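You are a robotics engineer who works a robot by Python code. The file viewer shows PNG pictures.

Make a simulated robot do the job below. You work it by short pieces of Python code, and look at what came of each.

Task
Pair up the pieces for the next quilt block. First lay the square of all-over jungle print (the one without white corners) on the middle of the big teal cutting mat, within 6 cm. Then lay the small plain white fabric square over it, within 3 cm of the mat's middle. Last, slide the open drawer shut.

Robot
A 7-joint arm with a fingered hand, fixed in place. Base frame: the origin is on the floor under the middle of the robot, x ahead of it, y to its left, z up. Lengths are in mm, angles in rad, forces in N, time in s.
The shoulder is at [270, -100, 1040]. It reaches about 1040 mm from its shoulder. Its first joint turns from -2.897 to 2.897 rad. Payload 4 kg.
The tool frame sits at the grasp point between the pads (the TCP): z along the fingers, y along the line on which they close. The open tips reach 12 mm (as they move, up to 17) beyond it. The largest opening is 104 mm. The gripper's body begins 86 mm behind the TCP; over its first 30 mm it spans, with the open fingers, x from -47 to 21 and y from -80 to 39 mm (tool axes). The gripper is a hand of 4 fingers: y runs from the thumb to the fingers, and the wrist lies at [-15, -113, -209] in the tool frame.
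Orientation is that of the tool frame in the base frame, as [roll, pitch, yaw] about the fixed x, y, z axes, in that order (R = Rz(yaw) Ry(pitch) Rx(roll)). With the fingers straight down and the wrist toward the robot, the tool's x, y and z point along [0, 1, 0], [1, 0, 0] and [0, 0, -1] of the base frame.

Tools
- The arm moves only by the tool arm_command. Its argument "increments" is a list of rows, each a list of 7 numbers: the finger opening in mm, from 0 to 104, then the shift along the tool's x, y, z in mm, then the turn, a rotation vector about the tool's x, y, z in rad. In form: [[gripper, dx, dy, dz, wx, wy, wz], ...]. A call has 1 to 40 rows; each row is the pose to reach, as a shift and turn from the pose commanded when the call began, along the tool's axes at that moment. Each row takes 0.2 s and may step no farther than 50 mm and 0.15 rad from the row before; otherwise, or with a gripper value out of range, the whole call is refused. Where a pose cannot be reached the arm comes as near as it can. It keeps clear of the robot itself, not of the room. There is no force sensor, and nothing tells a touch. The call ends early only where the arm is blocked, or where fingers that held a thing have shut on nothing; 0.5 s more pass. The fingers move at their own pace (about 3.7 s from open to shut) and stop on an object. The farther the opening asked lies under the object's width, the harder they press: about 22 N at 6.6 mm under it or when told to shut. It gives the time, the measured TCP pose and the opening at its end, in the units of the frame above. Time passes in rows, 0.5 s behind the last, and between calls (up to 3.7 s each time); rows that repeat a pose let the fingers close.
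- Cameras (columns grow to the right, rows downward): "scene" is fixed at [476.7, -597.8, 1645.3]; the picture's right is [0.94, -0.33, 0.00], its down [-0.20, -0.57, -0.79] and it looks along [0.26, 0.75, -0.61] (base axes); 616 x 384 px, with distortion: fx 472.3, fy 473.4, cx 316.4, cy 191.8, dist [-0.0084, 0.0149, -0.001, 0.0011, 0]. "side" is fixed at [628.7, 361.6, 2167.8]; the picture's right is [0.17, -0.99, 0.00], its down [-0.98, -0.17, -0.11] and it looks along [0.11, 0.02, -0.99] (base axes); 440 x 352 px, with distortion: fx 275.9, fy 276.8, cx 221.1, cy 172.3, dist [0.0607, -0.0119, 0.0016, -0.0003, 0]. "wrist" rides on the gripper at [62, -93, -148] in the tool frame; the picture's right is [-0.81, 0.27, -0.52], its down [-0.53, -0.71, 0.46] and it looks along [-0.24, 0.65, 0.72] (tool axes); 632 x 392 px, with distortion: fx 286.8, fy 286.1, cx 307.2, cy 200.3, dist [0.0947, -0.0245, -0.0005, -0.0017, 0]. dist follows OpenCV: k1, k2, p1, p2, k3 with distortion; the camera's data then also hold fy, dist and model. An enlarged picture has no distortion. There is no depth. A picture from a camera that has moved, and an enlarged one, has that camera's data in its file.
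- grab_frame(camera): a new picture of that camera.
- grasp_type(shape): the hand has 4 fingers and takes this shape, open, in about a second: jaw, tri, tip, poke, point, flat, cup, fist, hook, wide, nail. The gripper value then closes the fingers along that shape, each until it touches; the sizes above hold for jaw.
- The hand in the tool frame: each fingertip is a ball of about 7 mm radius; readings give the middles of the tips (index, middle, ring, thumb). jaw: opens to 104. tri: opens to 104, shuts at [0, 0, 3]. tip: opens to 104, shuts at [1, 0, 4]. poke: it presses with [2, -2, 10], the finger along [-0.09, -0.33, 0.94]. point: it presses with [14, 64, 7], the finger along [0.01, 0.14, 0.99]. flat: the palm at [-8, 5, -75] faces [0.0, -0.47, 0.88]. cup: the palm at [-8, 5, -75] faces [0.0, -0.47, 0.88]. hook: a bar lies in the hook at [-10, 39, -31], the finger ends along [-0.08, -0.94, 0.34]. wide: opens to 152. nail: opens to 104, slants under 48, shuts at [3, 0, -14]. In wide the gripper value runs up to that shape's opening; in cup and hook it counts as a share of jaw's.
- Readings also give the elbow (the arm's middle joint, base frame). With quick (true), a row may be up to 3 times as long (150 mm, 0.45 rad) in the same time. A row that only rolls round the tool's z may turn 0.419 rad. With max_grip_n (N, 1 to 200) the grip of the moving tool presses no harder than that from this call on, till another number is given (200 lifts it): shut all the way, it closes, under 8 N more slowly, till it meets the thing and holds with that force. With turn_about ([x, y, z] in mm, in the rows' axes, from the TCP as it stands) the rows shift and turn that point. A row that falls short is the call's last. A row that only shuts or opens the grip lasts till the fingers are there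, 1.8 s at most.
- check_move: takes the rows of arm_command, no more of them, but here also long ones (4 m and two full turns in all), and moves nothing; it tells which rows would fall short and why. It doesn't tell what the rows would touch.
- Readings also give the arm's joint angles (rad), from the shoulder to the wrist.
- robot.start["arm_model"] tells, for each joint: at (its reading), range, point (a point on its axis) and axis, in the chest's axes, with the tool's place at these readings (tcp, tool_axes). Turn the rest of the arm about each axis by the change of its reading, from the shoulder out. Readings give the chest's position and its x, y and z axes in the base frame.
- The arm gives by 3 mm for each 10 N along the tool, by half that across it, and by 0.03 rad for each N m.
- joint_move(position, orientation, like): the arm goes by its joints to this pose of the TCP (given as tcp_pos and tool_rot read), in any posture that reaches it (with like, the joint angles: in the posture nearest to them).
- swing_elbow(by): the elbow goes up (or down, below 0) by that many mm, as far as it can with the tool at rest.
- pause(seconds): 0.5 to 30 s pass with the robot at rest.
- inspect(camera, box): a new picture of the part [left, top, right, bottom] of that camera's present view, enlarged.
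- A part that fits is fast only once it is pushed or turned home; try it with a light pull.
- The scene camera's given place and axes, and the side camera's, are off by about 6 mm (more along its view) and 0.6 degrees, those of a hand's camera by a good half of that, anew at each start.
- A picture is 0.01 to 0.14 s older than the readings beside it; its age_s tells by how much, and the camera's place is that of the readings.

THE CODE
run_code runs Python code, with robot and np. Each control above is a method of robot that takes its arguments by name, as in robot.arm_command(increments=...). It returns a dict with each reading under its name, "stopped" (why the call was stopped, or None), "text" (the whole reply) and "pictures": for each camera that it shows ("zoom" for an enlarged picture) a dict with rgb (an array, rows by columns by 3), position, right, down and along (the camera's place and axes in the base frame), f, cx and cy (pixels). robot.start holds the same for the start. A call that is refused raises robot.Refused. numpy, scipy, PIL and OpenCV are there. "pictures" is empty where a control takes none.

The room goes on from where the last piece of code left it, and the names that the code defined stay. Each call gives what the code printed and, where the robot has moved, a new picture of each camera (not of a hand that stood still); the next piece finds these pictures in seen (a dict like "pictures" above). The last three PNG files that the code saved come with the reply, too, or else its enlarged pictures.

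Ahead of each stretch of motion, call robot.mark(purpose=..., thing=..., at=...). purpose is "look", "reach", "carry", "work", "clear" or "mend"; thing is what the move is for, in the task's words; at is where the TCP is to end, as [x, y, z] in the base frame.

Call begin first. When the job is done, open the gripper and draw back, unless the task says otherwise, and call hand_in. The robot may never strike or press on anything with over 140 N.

Request:
begin()

```text
The code runs in /workdir/runs/start0.
time_s: 0.0
tcp_pos: [545.2, 284.9, 1098.9]
tool_rot: [-3.14, -0.001, 1.572]
finger_gap: 103.5
shape: jaw
fingertips: [[6.4, 58.4, 3.0], [-10.9, 59.4, 4.0], [-28.1, 59.2, 0.3], [0.1, -59.1, 2.5]]
joint angles: [-1.164, 0.042, 0.002, 2.051, -0.768, 0.922, 1.606]
elbow: [293.3, -45.4, 1462.2]
chest position: [272.2, -0.0, 1038.2]
chest axes: [[1.0, 0.0, -0.0014], [0.0, 1.0, 0.0001], [0.0014, -0.0001, 1.0]]
at 0 s; pictures: scene, wrist, side
```

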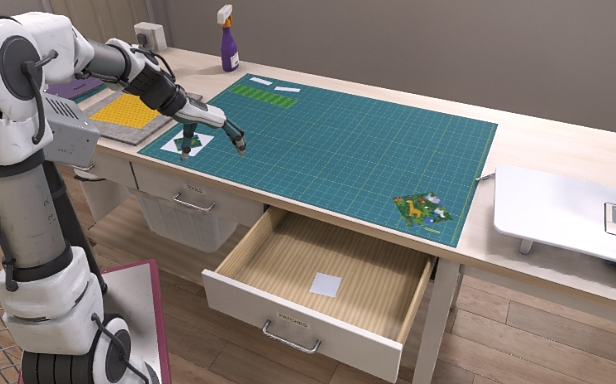

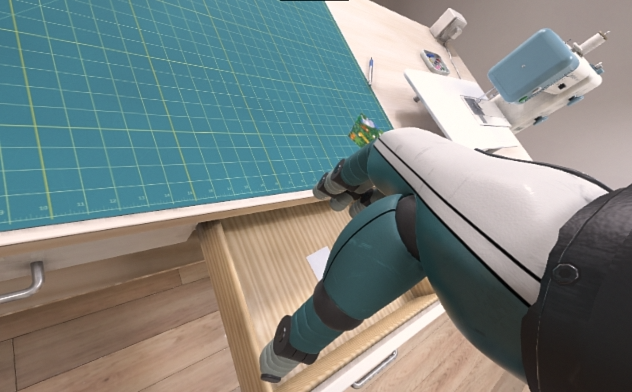

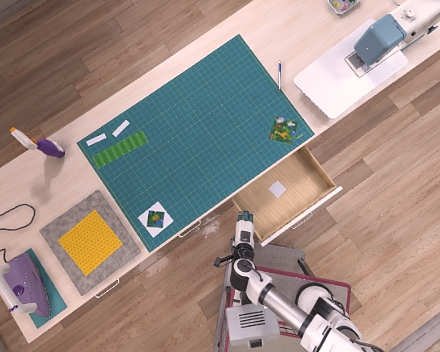

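```python
import pprint
s=robot.start
print({k:v for k,v in s.items() if k not in('pictures','text')})
for k,v in s['pictures'].items(): print(k,{a:b for a,b in v.items() if a!='rgb'})
r=robot.inspect(camera='side',box=[220,90,360,250]); z1=r['pictures']['zoom']; print({a:b for a,b in z1.items() if a!='rgb'}, z1['rgb'].shape)
r=robot.inspect(camera='scene',box=[190,170,490,384]); z2=r['pictures']['zoom']
r=robot.inspect(camera='scene',box=[370,170,480,260]); z3=r['pictures']['zoom']
```

```text
{'stopped': None, 'time_s': 0.0, 'tcp_pos': [545.2, 284.9, 1098.9], 'tool_rot': [-3.14, -0.001, 1.572], 'finger_gap': 103.5, 'shape': 'jaw', 'fingertips': [[6.4, 58.4, 3.0], [-10.9, 59.4, 4.0], [-28.1, 59.2, 0.3], [0.1, -59.1, 2.5]], 'joint angles': [-1.164, 0.042, 0.002, 2.051, -0.768, 0.922, 1.606], 'elbow': [293.3, -45.4, 1462.2], 'chest position': [272.2, -0.0, 1038.2], 'chest axes': [[1.0, 0.0, -0.0014], [0.0, 1.0, 0.0001], [0.0014, -0.0001, 1.0]], 'arm_model': {'at': [-1.16379, 0.04136, 0.00122, 2.05146, -0.76742, 0.92206, 1.60483], 'range': [[-2.86234, 2.86234], [-1.46608, 2.05949], [-2.56563, 2.56563], [0.03491, 2.56563], [-2.86234, 2.86234], [-2.00713, 2.00713], [-3.00197, 3.00197]], 'point': [[-1.3, -99.9, -142.9], [-1.5, -99.9, 1.1], [0.5, -95.1, 128.2], [20.7, -47.0, 423.1], [69.8, 67.2, 397.8], [157.5, 270.8, 270.4], [199.7, 270.8, 214.6]], 'axis': [[0.0014, -0.0001, -1.0], [-0.9183, 0.3959, -0.0013], [0.015, 0.0381, 0.9992], [-0.9188, 0.3948, -0.0013], [0.3429, 0.7963, -0.4983], [-0.7971, -0.034, -0.6029], [0.6032, -0.0001, -0.7976]], 'slides': [False, False, False, False, False, False, False], 'tcp': [271.3, 285.8, 61.4], 'tool_axes': [[0.0001, 1.0, -0.0001], [1.0, -0.0001, 0.0018], [0.0018, -0.0001, -1.0]]}}
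scene {'position': array([ 476.7, -597.8, 1645.3]), 'right': array([ 0.9435, -0.3313,  0.    ]), 'down': array([-0.2017, -0.5743, -0.7934]), 'along': array([ 0.2628,  0.7486, -0.6087]), 'f': 472.3, 'cx': 316.4, 'cy': 191.8, 'fy': 473.4, 'dist': array([-0.0084,  0.0149, -0.001 ,  0.0011,  0.    ]), 'model': 'radial', 'age_s': 0.087}
wrist {'position': array([ 451.7,  347.4, 1247.1]), 'right': array([ 0.2748, -0.8117,  0.5154]), 'down': array([-0.7148, -0.531 , -0.4551]), 'along': array([ 0.6431, -0.2434, -0.7261]), 'f': 286.8, 'cx': 307.2, 'cy': 200.3, 'fy': 286.1, 'dist': array([ 0.0947, -0.0245, -0.0005, -0.0017,  0.    ]), 'model': 'radial', 'age_s': 0.019}
side {'position': array([ 628.7,  361.6, 2167.8]), 'right': array([ 0.1688, -0.9857,  0.    ]), 'down': array([-0.9793, -0.1677, -0.1132]), 'along': array([ 0.1116,  0.0191, -0.9936]), 'f': 275.9, 'cx': 221.1, 'cy': 172.3, 'fy': 276.8, 'dist': array([ 0.0607, -0.0119,  0.0016, -0.0003,  0.    ]), 'model': 'radial', 'age_s': 0.064}
{'position': array([ 628.7,  361.6, 2167.8]), 'right': array([ 0.1688, -0.9857,  0.    ]), 'down': array([-0.9793, -0.1677, -0.1132]), 'along': array([ 0.1116,  0.0191, -0.9936]), 'f': 609.7, 'cx': 69.7, 'cy': 180.5, 'age_s': 0.064} (351, 440, 3)
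at 0 s; pictures: 002_zoom.png, 003_zoom.png, 004_zoom.png
```

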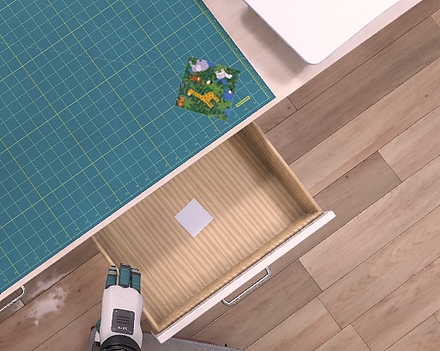

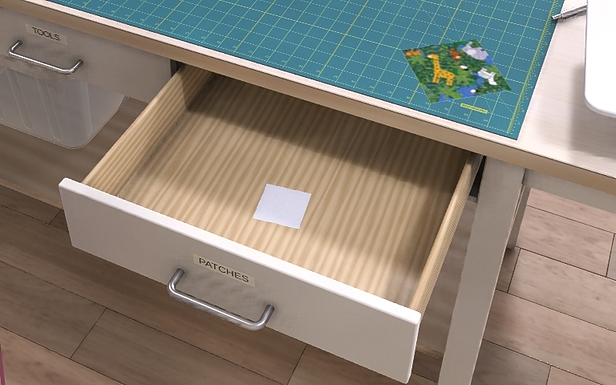

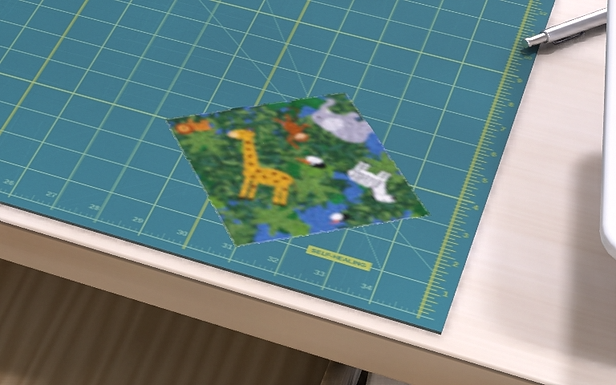

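```python
import cv2
from PIL import Image
from scipy.spatial.transform import Rotation as Rot
def ray(c,uv):
    u,v=uv
    if 'dist' in c and c.get('dist') is not None:
        K=np.array([[c['f'],0,c['cx']],[0,c.get('fy',c['f']),c['cy']],[0,0,1]])
        p=cv2.undistortPoints(np.array([[[u,v]]],float),K,np.array(c['dist']))[0,0]
    else:
        p=np.array([(u-c['cx'])/c['f'],(v-c['cy'])/c.get('fy',c['f'])])
    d=p[0]*np.array(c['right'])+p[1]*np.array(c['down'])+np.array(c['along'])
    return np.array(c['position'],float),d/np.linalg.norm(d)
def onz(c,uv,z):
    o,d=ray(c,uv); return o+d*(z-o[2])/d[2]
def tri(*obs):
    A=np.zeros((3,3));b=np.zeros(3);rs=[]
    for c,uv in obs:
        o,d=ray(c,uv);M=np.eye(3)-np.outer(d,d);A+=M;b+=M@o;rs.append((o,M))
    p=np.linalg.solve(A,b)
    return p,[round(float(np.linalg.norm(M@(p-o))),1) for o,M in rs]
def proj(c,P):
    q=np.array(P,float)-c['position']
    x=np.array([q@c['right'],q@c['down'],q@c['along']])
    K=np.array([[c['f'],0,c['cx']],[0,c.get('fy',c['f']),c['cy']],[0,0,1]])
    d=c.get('dist'); d=np.zeros(5) if d is None else np.array(d)
    return cv2.projectPoints(x[None],np.zeros(3),np.zeros(3),K,d)[0][0,0]
def zoom(cam,box):
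    return robot.inspect(camera=cam,box=box)['pictures']['zoom']
def save(c,name,k=2):
    im=c['rgb'] if isinstance(c,dict) else c
    Image.fromarray(cv2.resize(np.ascontiguousarray(im),None,fx=k,fy=k,interpolation=cv2.INTER_CUBIC)).save(name)
zs1=zoom('side',[255,100,330,160]); save(zs1,'a.png')
zs2=zoom('side',[240,158,315,218]); save(zs2,'b.png')
zs3=zoom('side',[60,20,340,270]); save(zs3,'c.png',3)
```

```text
at 0 s; pictures: a.png, b.png, c.png
```

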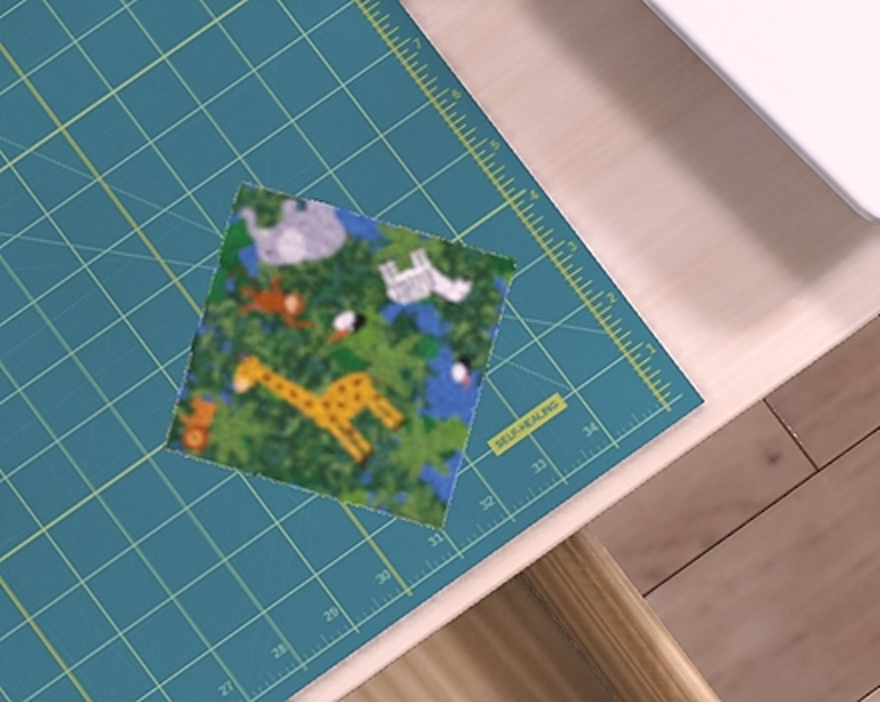

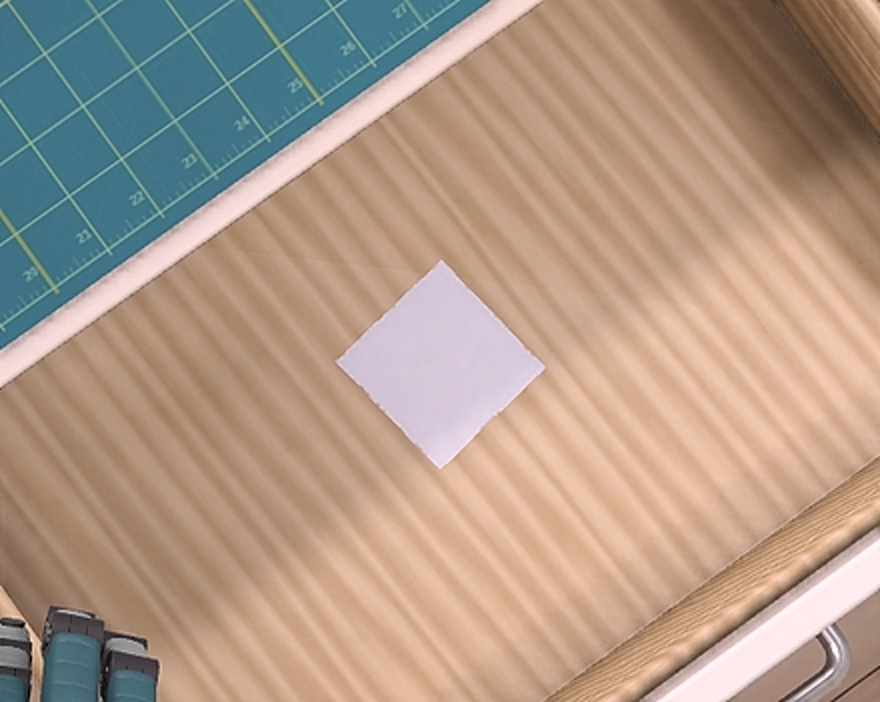

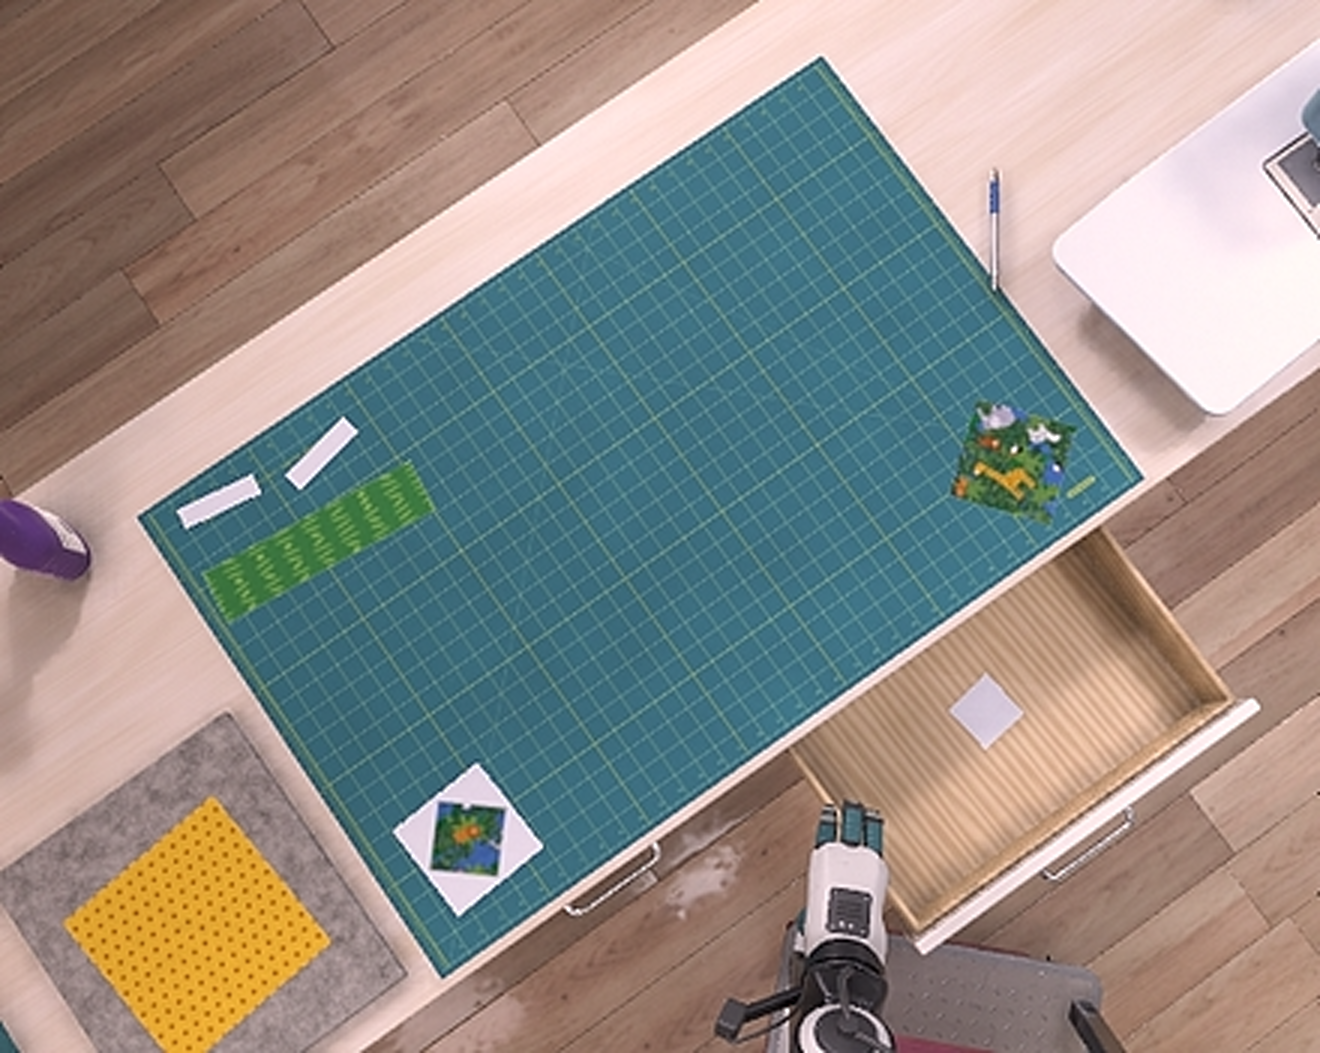

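```python
zc1=zoom('scene',[125,50,515,260]); save(zc1,'a.png',2)
zc2=zoom('scene',[275,250,377,314]); save(zc2,'b.png',2)
save(z2,'c.png',2)
```

```text
at 0 s; pictures: a.png, b.png, c.png
```

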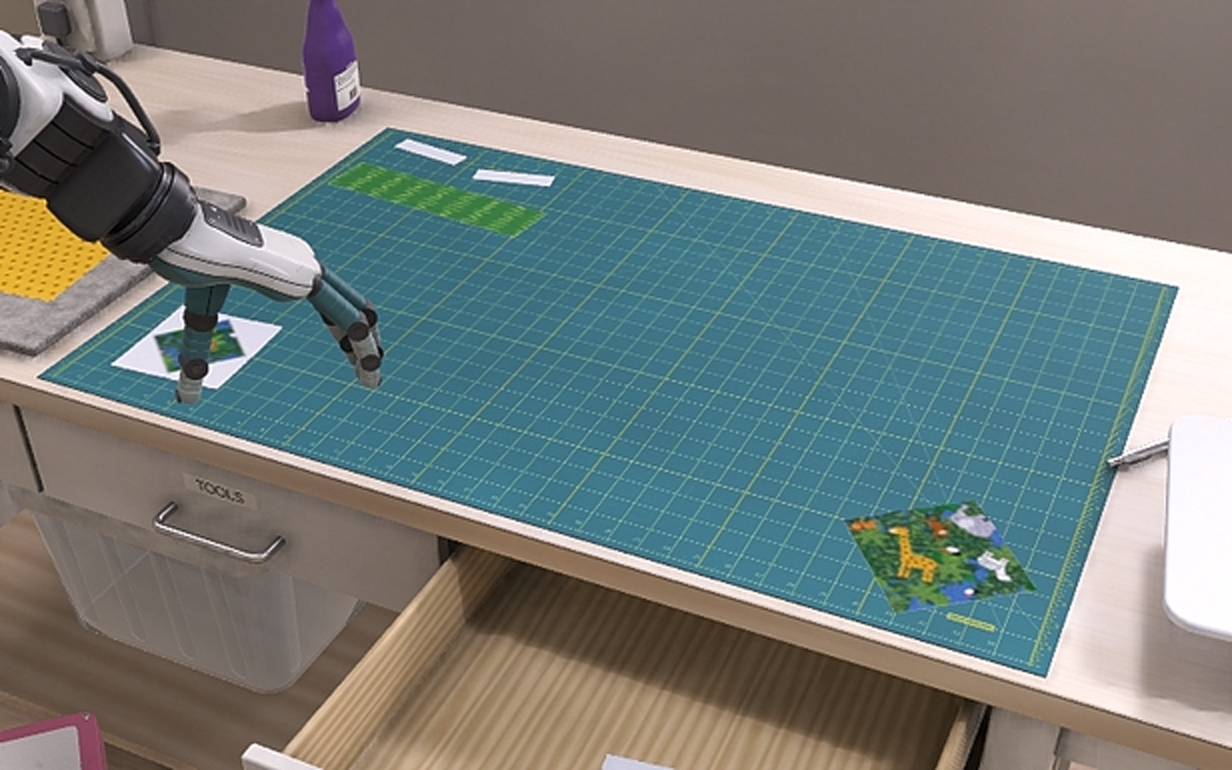

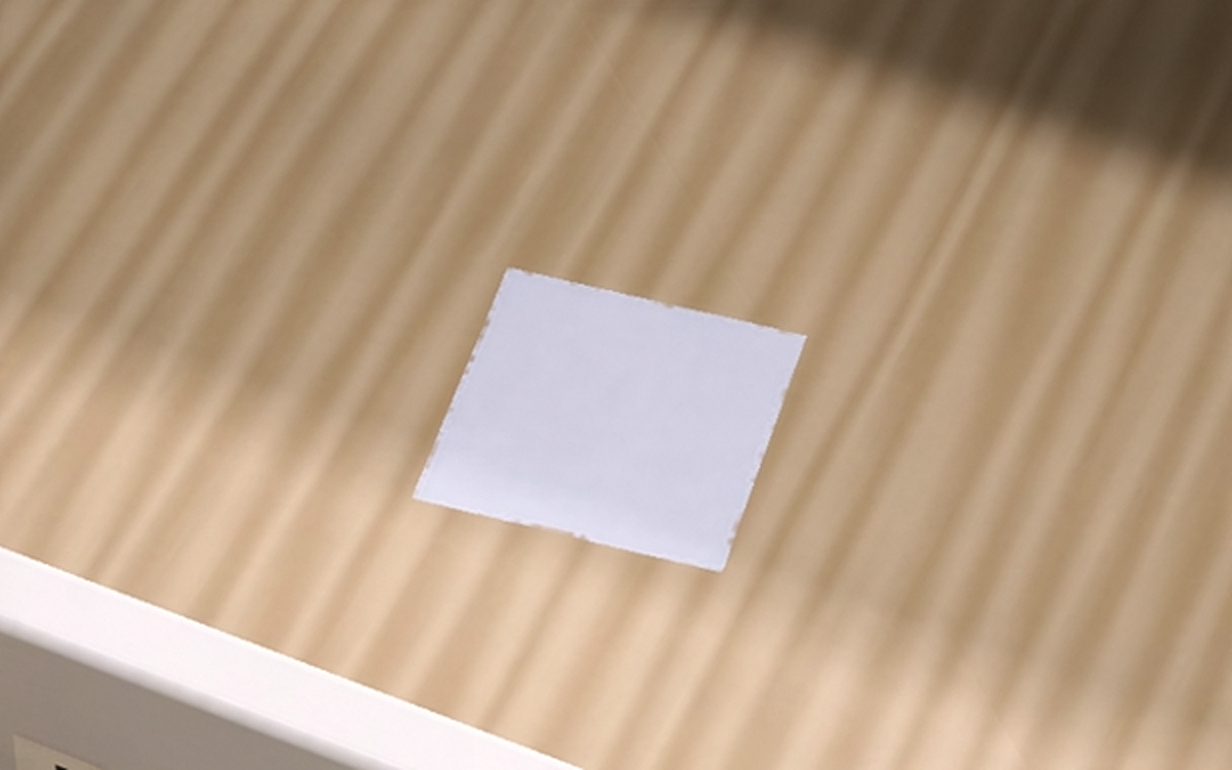

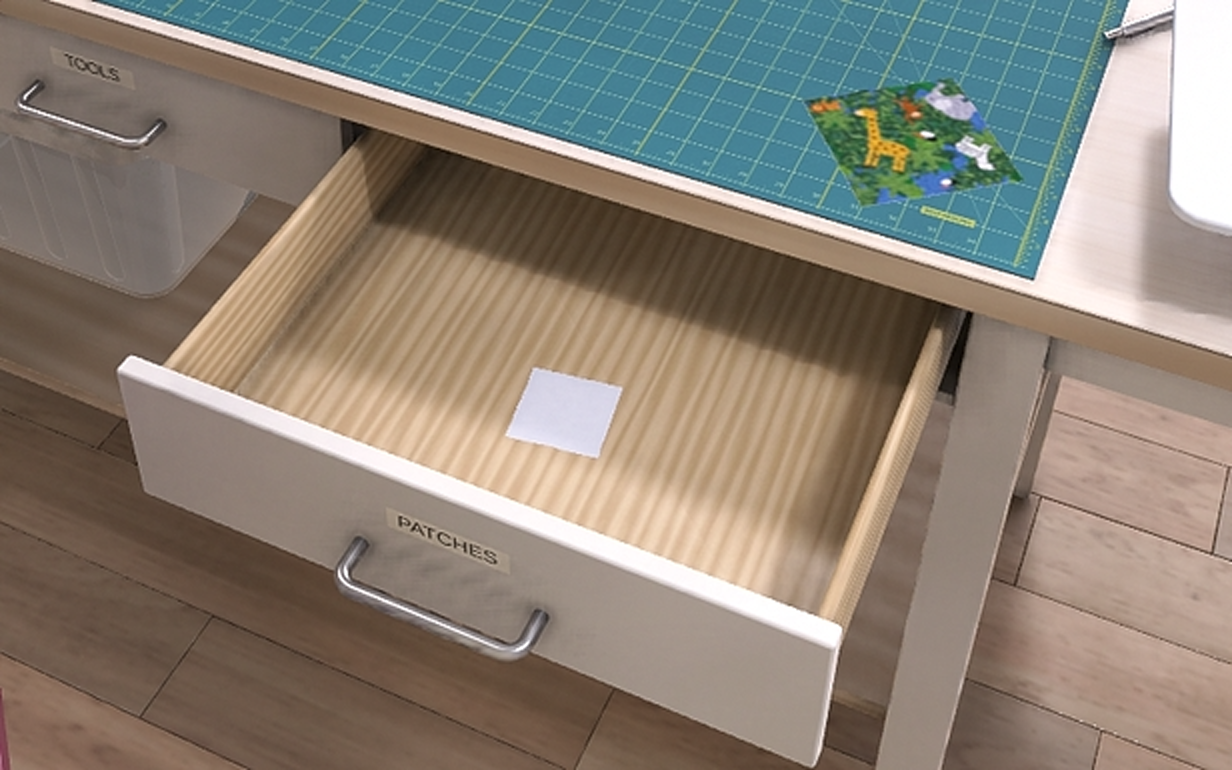

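```python
def px(u,v,k): return ((u+0.5)/k-0.5,(v+0.5)/k-0.5)
np.set_printoptions(precision=1,suppress=True)
obs={
'matNL':[(zs3,px(443,979,3)),(zc1,px(39,376,2))],
'matFL':[(zs3,px(137,517,3)),(zc1,px(388,127,2))],
'matFR':[(zs3,px(822,56,3)),(zc1,px(1179,287,2))],
'matNR':[(zs1,px(704,402,2)),(z3,(441,332))],
'j1':[(zs1,px(166,447,2)),(z3,(166,120))],
'j2':[(zs1,px(241,182,2)),(z3,(345,93))],
'j3':[(zs1,px(517,259,2)),(z3,(428,214))],
'j4':[(zs1,px(443,530,2)),(z3,(235,246))],
'w1':[(zs2,px(336,361,2)),(zc2,px(508,267,2))],
'w2':[(zs2,px(442,260,2)),(zc2,px(807,336,2))],
'w3':[(zs2,px(546,367,2)),(zc2,px(724,572,2))],
'w4':[(zs2,px(440,469,2)),(zc2,px(413,497,2))],
'dfL':[(zs3,px(922,953,3)),(z2,px(118,371,2))],
'dfR':[(zs3,px(1260,710,3)),(z2,px(836,646,2))],
}
P={}
for k,o in obs.items():
    P[k],e=tri(*o); print(k,P[k],e)
for a,b in [('matNL','matFL'),('matFL','matFR'),('matFR','matNR'),('matNR','matNL'),('j1','j2'),('j2','j3'),('j3','j4'),('j4','j1'),('w1','w2'),('w2','w3'),('w3','w4'),('w4','w1')]:
    print(a,b,np.linalg.norm(P[a]-P[b]))
w0=robot.grab_frame(camera='wrist')['pictures']['wrist']; save(w0,'a.png',2)
zw1=zoom('wrist',[280,90,420,210]); save(zw1,'b.png',2)
zw2=zoom('wrist',[0,110,260,290]); save(zw2,'c.png',2)
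```

```text
matNL [370.2 635.1 921.1] [0.6, 0.6]
matFL [ 786.6 1052.8  926.8] [2.2, 2.2]
matFR [1423.8  415.2  933.9] [4.1, 4.1]
matNR [1007.6   -5.1  930.9] [3.6, 3.6]
j1 [955.4 198.1 929. ] [3.2, 3.2]
j2 [1064.8  185.4  930.2] [3.6, 3.6]
j3 [1051.2   75.   931.6] [4.2, 4.2]
j4 [940.6  87.5 930.3] [3.3, 3.3]
w1 [739.8 143.5 798. ] [1.4, 1.4]
w2 [789.5 105.8 798.8] [1.6, 1.6]
w3 [752.3  55.8 798.9] [1.4, 1.4]
w4 [702.6  93.4 798. ] [1.2, 1.2]
dfL [474.6 146.7 885.6] [0.0, 0.0]
dfR [ 789.7 -171.5  896.2] [0.7, 0.7]
matNL matFL 589.8322432680595
matFL matFR 901.4771732446184
matFR matNR 591.5006751716975
matNR matNL 903.4120506479951
j1 j2 110.13355488437455
j2 j3 111.26624414583296
j3 j4 111.28202062681714
j4 j1 111.55110988372134
w1 w2 62.304768143050374
w2 w3 62.28870029026718
w3 w4 62.34895205110258
w4 w1 62.392089000315984
at 0 s; pictures: a.png, b.png, c.png
```

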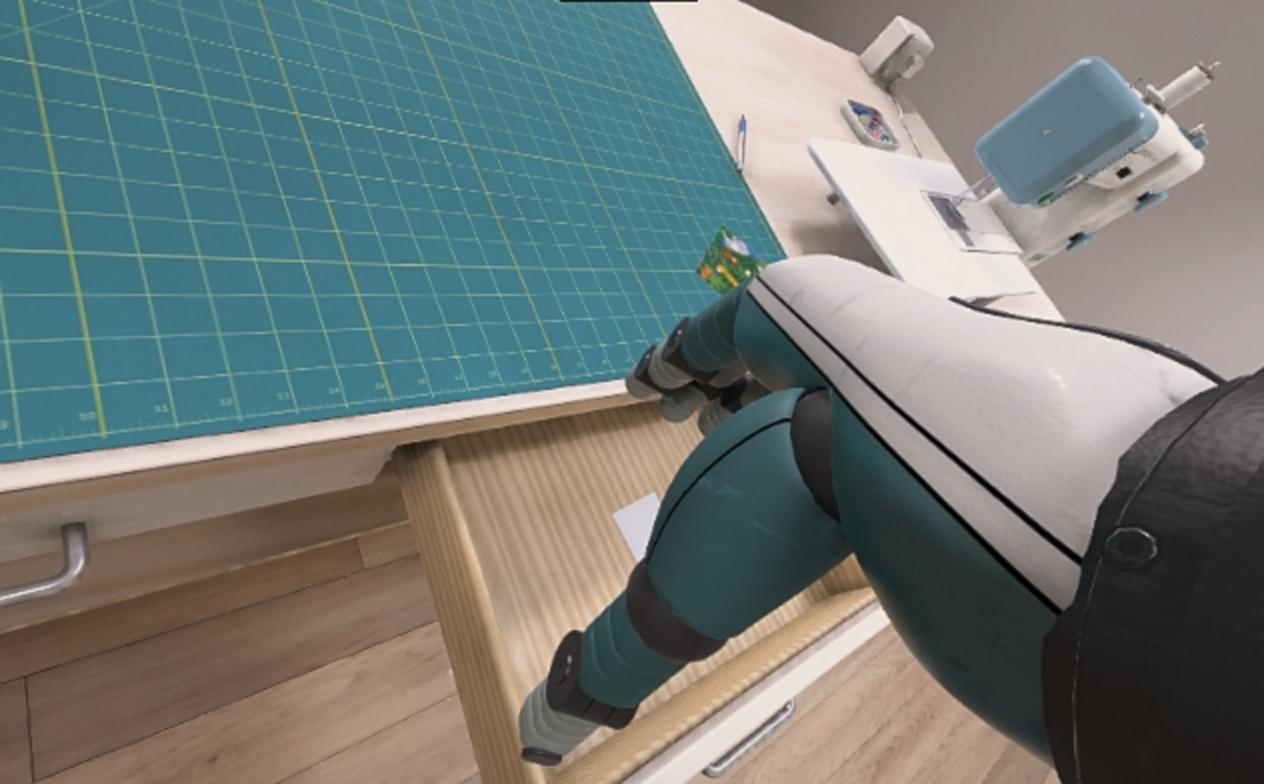

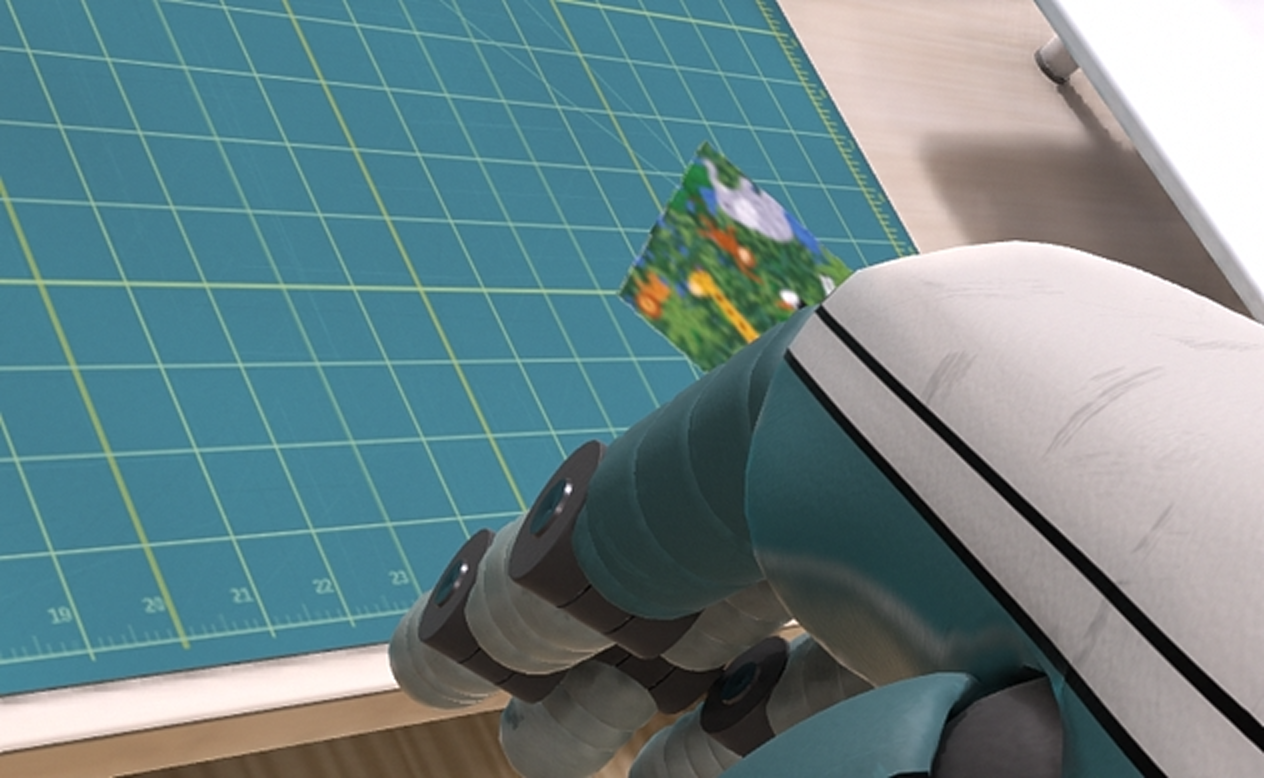

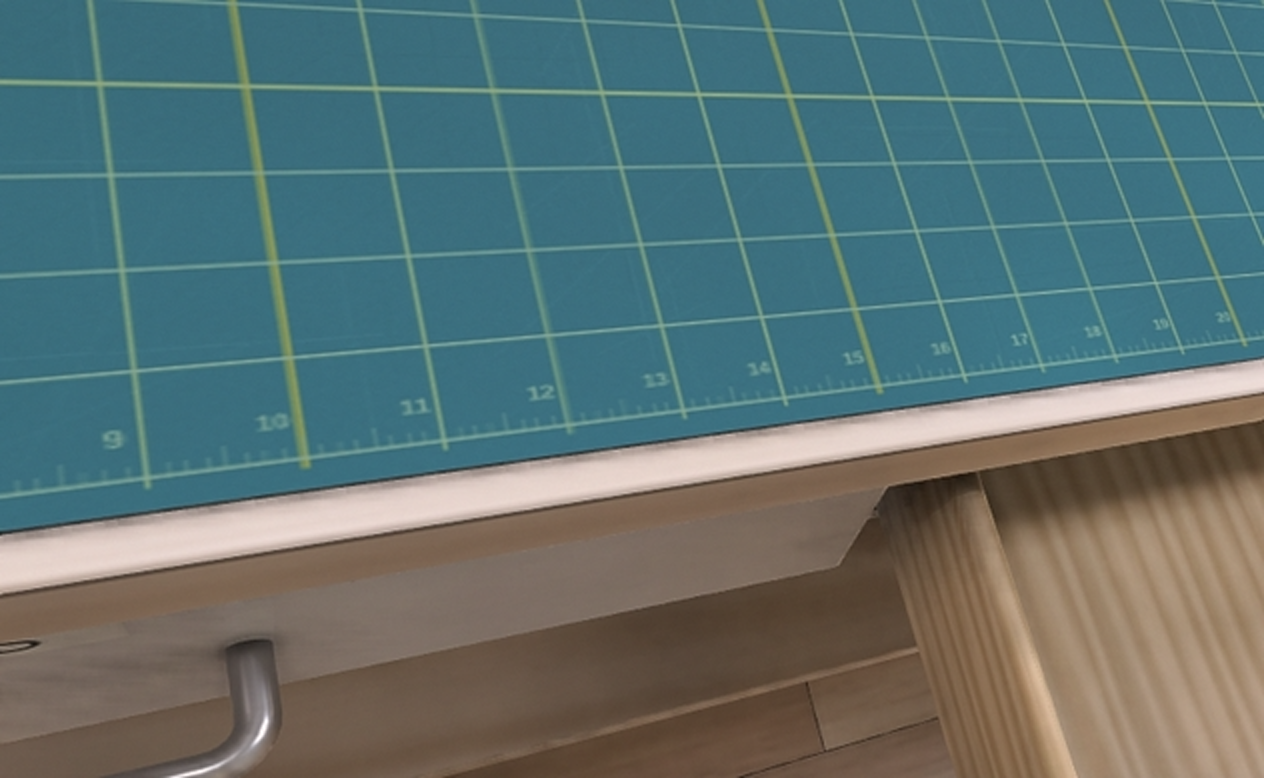

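```python
def projN(c,Ps,dp=np.zeros(3),dr=np.zeros(3)):
    # dp, dr : corrections in camera axes
    Rc=np.array([c['right'],c['down'],c['along']],float)
    U,_,Vt=np.linalg.svd(Rc);Rc=U@Vt
    x=(np.atleast_2d(Ps)-c['position'])@Rc.T-dp
    x=x@Rot.from_rotvec(dr).as_matrix()
    a=x[:,0]/x[:,2];b=x[:,1]/x[:,2]
    d=c.get('dist')
    if d is not None:
        k1,k2,p1,p2,k3=d;r2=a*a+b*b;s=1+k1*r2+k2*r2**2+k3*r2**3
        a,b=a*s+2*p1*a*b+p2*(r2+2*a*a),b*s+p1*(r2+2*b*b)+2*p2*a*b
    return np.c_[a*c['f']+c['cx'],b*c.get('fy',c['f'])+c['cy']]
src=np.float32([px(443,979,3),px(1144,478,3),px(822,56,3),px(137,517,3)])
dst=np.float32([[20,820],[1220,820],[1220,20],[20,20]])
H=cv2.getPerspectiveTransform(src,dst)
im=cv2.warpPerspective(zs3['rgb'],H,(1240,840),flags=cv2.INTER_CUBIC); save(im,'a.png',1)
g=im[:,:,0].astype(float)
from scipy.signal import find_peaks
pu=np.median(g[250:600],0);pv=np.median(g[:,450:950],1)
print((find_peaks(pu,prominence=5,distance=15)[0]-20)/1200*36)
print((820-find_peaks(pv,prominence=5,distance=15)[0])/800*24)
```

```text
[-0.1  0.5  1.5  2.5  3.5  4.5  5.5  6.5  7.5  8.5  9.5 10.5 11.5 12.4
 13.5 14.5 15.5 16.5 17.5 18.5 19.5 20.5 21.4 22.4 23.5 24.5 25.5 26.5
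 27.5 28.5 29.5 30.5 31.5 32.5 33.5 34.5 35.5 36.1]
[24.2 23.4 22.7 21.7 20.7 19.7 18.7 17.6 16.6 15.6 14.6 13.6 13.  12.5
 11.6 10.5  9.5  8.5  7.4  6.4  5.4  4.4  3.4  2.3  1.8  1.3  0.3 -0.4]
at 0 s; pictures: a.png
```

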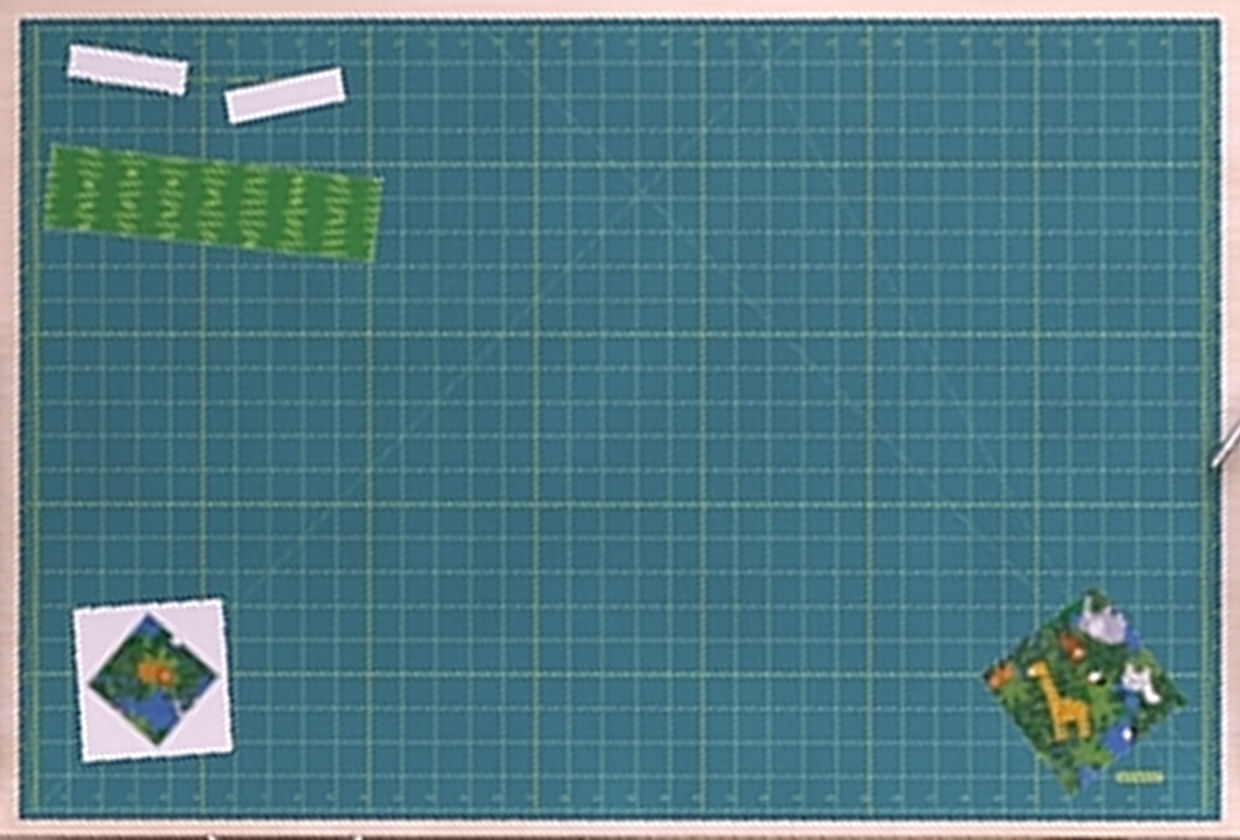

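```python
from scipy.optimize import least_squares
from scipy.ndimage import map_coordinates, gaussian_filter1d
def matP(m,ij):
    ij=np.atleast_2d(np.array(ij,float)); x,y,z,yaw,p=m
    U=np.array([np.cos(yaw),np.sin(yaw),0]);V=np.array([-np.sin(yaw),np.cos(yaw),0])
    return np.array([x,y,z])+p*(ij[:,:1]*U+ij[:,1:2]*V)
G=[] # (camname, pic, ij, uv)
cor=[(-.5,-.3),(-.5,23.25),(35.5,23.25),(35.5,-.3)]
G0=[('side',zs3,np.array(cor),np.array([px(443,979,3),px(137,517,3),px(822,56,3),px(1144,478,3)])),
('scene',zc1,np.array(cor),np.array([px(39,376,2),px(388,127,2),px(1179,287,2),px(1046,676,2)])),
('wrist',zw2,np.array([(10,0),(10,4),(15,4),(15,0),(20,0),(20,4)]),np.array([px(304,457,2),px(246,85,2),px(791,96,2),px(878,386,2),px(1243,339,2),px(1147,101,2)])),
('wrist',zw1,np.array([(25,4),(20,4)]),np.array([px(421,288,2),px(40,281,2)]))]
names=['side','scene','wrist']
def unpack(x): return x[:5],{n:(x[5+6*i:8+6*i],x[8+6*i:11+6*i]) for i,n in enumerate(names)}
def fit(G,x0,KP=[],sig=0.5,psig=2.0):
    def res(x):
        m,C=unpack(x);r=[]
        for n,c,ij,uv in G:
            w=1/sig*min(1,np.sqrt(30/len(ij)))
            r.append(((projN(c,matP(m,ij),*C[n])-uv)*w).ravel())
        for n,c,Pk,uv,sg in KP:
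            r.append(((projN(c,Pk,*C[n])-uv)/sg).ravel())
        for n in names:
            k=0.55 if n=='wrist' else 1
            r.append(C[n][0]/(np.array([3.5,3.5,6])*k)); r.append(C[n][1]/(np.radians(0.4)*k))
        r.append([(m[4]-25.4)/psig])
        return np.concatenate(r)
    s=least_squares(res,x0,x_scale='jac')
    cov=np.linalg.inv(s.jac.T@s.jac)
    return s.x,np.sqrt(np.diag(cov)),s.cost*2
X=np.r_[385,632,928,-np.pi/4,25.1,np.zeros(18)]
X,sd,c_=fit(G0,X)
np.set_printoptions(precision=3,suppress=True)
print(X[:5],sd[:5],c_)
def detect(n,c,X,tol=1.0):
    m,C=unpack(X);out=[];img=c['rgb'].astype(float);h,w=img.shape[:2]
    t=np.linspace(-.4,.4,33);A,B=np.meshgrid(t,t)
    for i in range(1,35):
        for j in range(1,23):
            q=projN(c,matP(m,[(i,j),(i+1,j),(i,j+1)]),*C[n])
            d=(matP(m,[(i,j)])[0]-c['position']);
            if d@c['along']<0.55*np.linalg.norm(d): continue
            if not(3<q[0,0]<w-3 and 3<q[0,1]<h-3):continue
            if np.linalg.svd(q[1:]-q[0])[1].min()<7: continue
            uv=projN(c,matP(m,np.c_[A.ravel()+i,B.ravel()+j]),*C[n])
            if uv.min()<0 or uv[:,0].max()>w-1 or uv[:,1].max()>h-1: continue
            pr,pg,pb=[map_coordinates(img[:,:,k],[uv[:,1],uv[:,0]],order=1).reshape(33,33) for k in range(3)]
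            if np.mean((pb>pr+20)&(pg>70))<0.7: continue
            p=pr+pg;off=[]
            for prof in (np.median(p,0),np.median(p,1)):
                prof=gaussian_filter1d(prof,1.2);k=prof.argmax()
                if k<3 or k>29 or prof[k]-np.median(prof)<12: break
                a,b,cc=prof[k-1:k+2];off.append(t[k]+0.025*0.5*(a-cc)/(a-2*b+cc))
            if len(off)==2: out.append((i,j,*projN(c,matP(m,[(i+off[0],j+off[1])]),*C[n])[0]))
    out=np.array(out)
    if len(out)<6: return None
    und=np.array([(lambda d:[d@c['right']/(d@c['along']),d@c['down']/(d@c['along'])])(ray(c,u)[1]) for u in out[:,2:]])*c['f']
    Hh,inl=cv2.findHomography(out[:,:2],und,cv2.RANSAC,tol)
    out=out[inl.ravel()>0]
    return (n,c,out[:,:2],out[:,2:])
G=[detect(n,c,X) for n,c in [('side',zs3),('side',z1),('side',zs1),('scene',zc1),('scene',z3),('wrist',w0),('wrist',zw1),('wrist',zw2)]]
print([len(g[2]) if g else 0 for g in G]);G=[g for g in G if g]
for ps in (2,0.02):
    X1,sd,c_=fit(G,X,psig=ps);m,C=unpack(X1)
    print(X1[:5],sd[:5],c_,{n:(C[n][0],np.degrees(C[n][1])) for n in names})
    print([np.sqrt(np.mean((projN(c,matP(m,ij),*C[n])-uv)**2)).round(2) for n,c,ij,uv in G])
X=X1
```

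```text
[377.26  638.443 916.114  -0.784  25.261] [2.525 2.745 3.06  0.003 0.117] 15.788201188533613
[648, 268, 40, 299, 61, 196, 74, 57]
[376.992 638.594 915.139  -0.784  25.323] [2.321 2.436 2.77  0.003 0.11 ] 72.24611821542379 {'side': (array([-1.204,  1.149,  6.007]), array([-0.167, -0.272, -0.056])), 'scene': (array([-0.291, -2.593, -8.711]), array([-0.411, -0.093,  0.43 ])), 'wrist': (array([-0.031, -0.054,  2.116]), array([-0.158,  0.146, -0.276]))}
[np.float64(0.2), np.float64(0.12), np.float64(0.13), np.float64(0.21), np.float64(0.16), np.float64(0.27), np.float64(0.14), np.float64(0.17)]
[376.702 639.778 913.898  -0.784  25.398] [2.285 1.737 2.113 0.003 0.02 ] 72.72623702703537 {'side': (array([-1.338,  0.817,  3.736]), array([-0.149, -0.277, -0.048])), 'scene': (array([  0.303,  -1.929, -11.182]), array([-0.414, -0.083,  0.435])), 'wrist': (array([-0.444, -0.021,  2.162]), array([-0.162,  0.149, -0.27 ]))}
[np.float64(0.2), np.float64(0.12), np.float64(0.13), np.float64(0.21), np.float64(0.16), np.float64(0.27), np.float64(0.14), np.float64(0.17)]
at 0 s; pictures: none, as the robot has not moved
```

```python
def fixc(n,c):
    dp,dr=unpack(X)[1][n]
    Rc=np.array([c['right'],c['down'],c['along']],float);U,_,Vt=np.linalg.svd(Rc);Rc=U@Vt
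    Rn=Rot.from_rotvec(dr).as_matrix().T@Rc
    d=dict(c);d['position']=c['position']+dp@Rc;d['right'],d['down'],d['along']=Rn
    return d
np.set_printoptions(precision=1,suppress=True)
for k,o in obs.items():
    P[k],e=tri((fixc('side',o[0][0]),o[0][1]),(fixc('scene',o[1][0]),o[1][1])); print(k,P[k],e)
m=X[:5]
MID=matP(m,[(17.5,11.475)])[0];print('mid',MID)
J=np.mean([P['j%d'%i] for i in (1,2,3,4)],0);W=np.mean([P['w%d'%i] for i in (1,2,3,4)],0);print(J,W)
U=np.array([np.cos(m[3]),np.sin(m[3]),0]);V=np.array([-np.sin(m[3]),np.cos(m[3]),0]);Z=np.array([0,0,1.])
def uvz(p): p=np.array(p);return np.array([(p-m[:3])@U,(p-m[:3])@V,p[2]])
for k in P: print(k,uvz(P[k]))
print(uvz(W),uvz(J),uvz([270,-100,1040]))
zh=zoom('scene',[150,80,270,170]);save(zh,'a.png',2)
zd=zoom('side',[245,170,355,258]);save(zd,'b.png',3)
za=zoom('side',[190,195,380,352]);save(za,'c.png',3)
R0=Rot.from_euler('xyz',s['tool_rot']).as_matrix()
tips=np.array(s['tcp_pos'])+np.array(s['fingertips'])@R0.T
print(projN(fixc('scene',zh),tips)*2+.5); print(projN(fixc('side',za),tips)*3+1); print(projN(fixc('wrist',w0),tips)*2+.5,projN(fixc('wrist',zw1),tips)*2+.5)
```

```text
matNL [364.2 642.2 914.5] [0.7, 0.7]
matFL [ 785.2 1065.2  914.5] [0.7, 0.7]
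matFR [1432.9  421.8  913.5] [0.3, 0.3]
matNR [1010.1   -2.7  913.8] [0.0, 0.0]
j1 [956.3 202.8 914. ] [0.2, 0.2]
j2 [1067.5  189.7  913.8] [0.0, 0.0]
j3 [1054.    78.1  914.8] [0.5, 0.5]
j4 [941.6  91.2 914.6] [0.3, 0.3]
w1 [737.2 148.5 781. ] [0.1, 0.1]
w2 [787.7 110.3 781. ] [0.1, 0.1]
w3 [750.   59.9 780.8] [0.0, 0.0]
w4 [699.3  98.  780.9] [0.1, 0.1]
dfL [468.6 152.  874. ] [0.5, 0.5]
dfR [ 789.1 -170.5  877.5] [1.5, 1.5]
mid [897.2 532.2 913.9]
[1004.9  140.4  914.3] [743.5 104.2 780.9]
matNL [-10.6  -7.1 914.5]
matFL [-11.3 589.6 914.5]
matFR [901.7 591.6 913.5]
matNR [902.2  -7.6 913.8]
j1 [719. 100. 914.]
j2 [806.9 169.2 913.8]
j3 [876.2  80.7 914.8]
j4 [787.4  10.6 914.6]
w1 [602.2 -93.3 781. ]
w2 [664.9 -84.6 781. ]
w3 [ 673.8 -146.9  780.8]
w4 [ 611.  -155.7  780.9]
dfL [ 409.6 -280.5  874. ]
dfR [ 864.2 -282.4  877.5]
[ 638.  -120.1  780.9] [797.4  90.1 914.3] [ 446.9 -599.1 1040. ]
[[853.6 550.9]
 [872.2 587.6]
 [884.6 610.2]
 [394.1 648.6]]
[[357.7 125.7]
 [388.6 129.2]
 [419.7 135.1]
 [334.4 341. ]]
[[638.9 373.6]
 [673.4 397.1]
 [713.2 416.6]
 [542.4 712. ]] [[ 434.2  624.9]
 [ 547.3  702.3]
 [ 677.3  766. ]
 [ 124.5 1712.2]]
at 0 s; pictures: a.png, b.png, c.png
```

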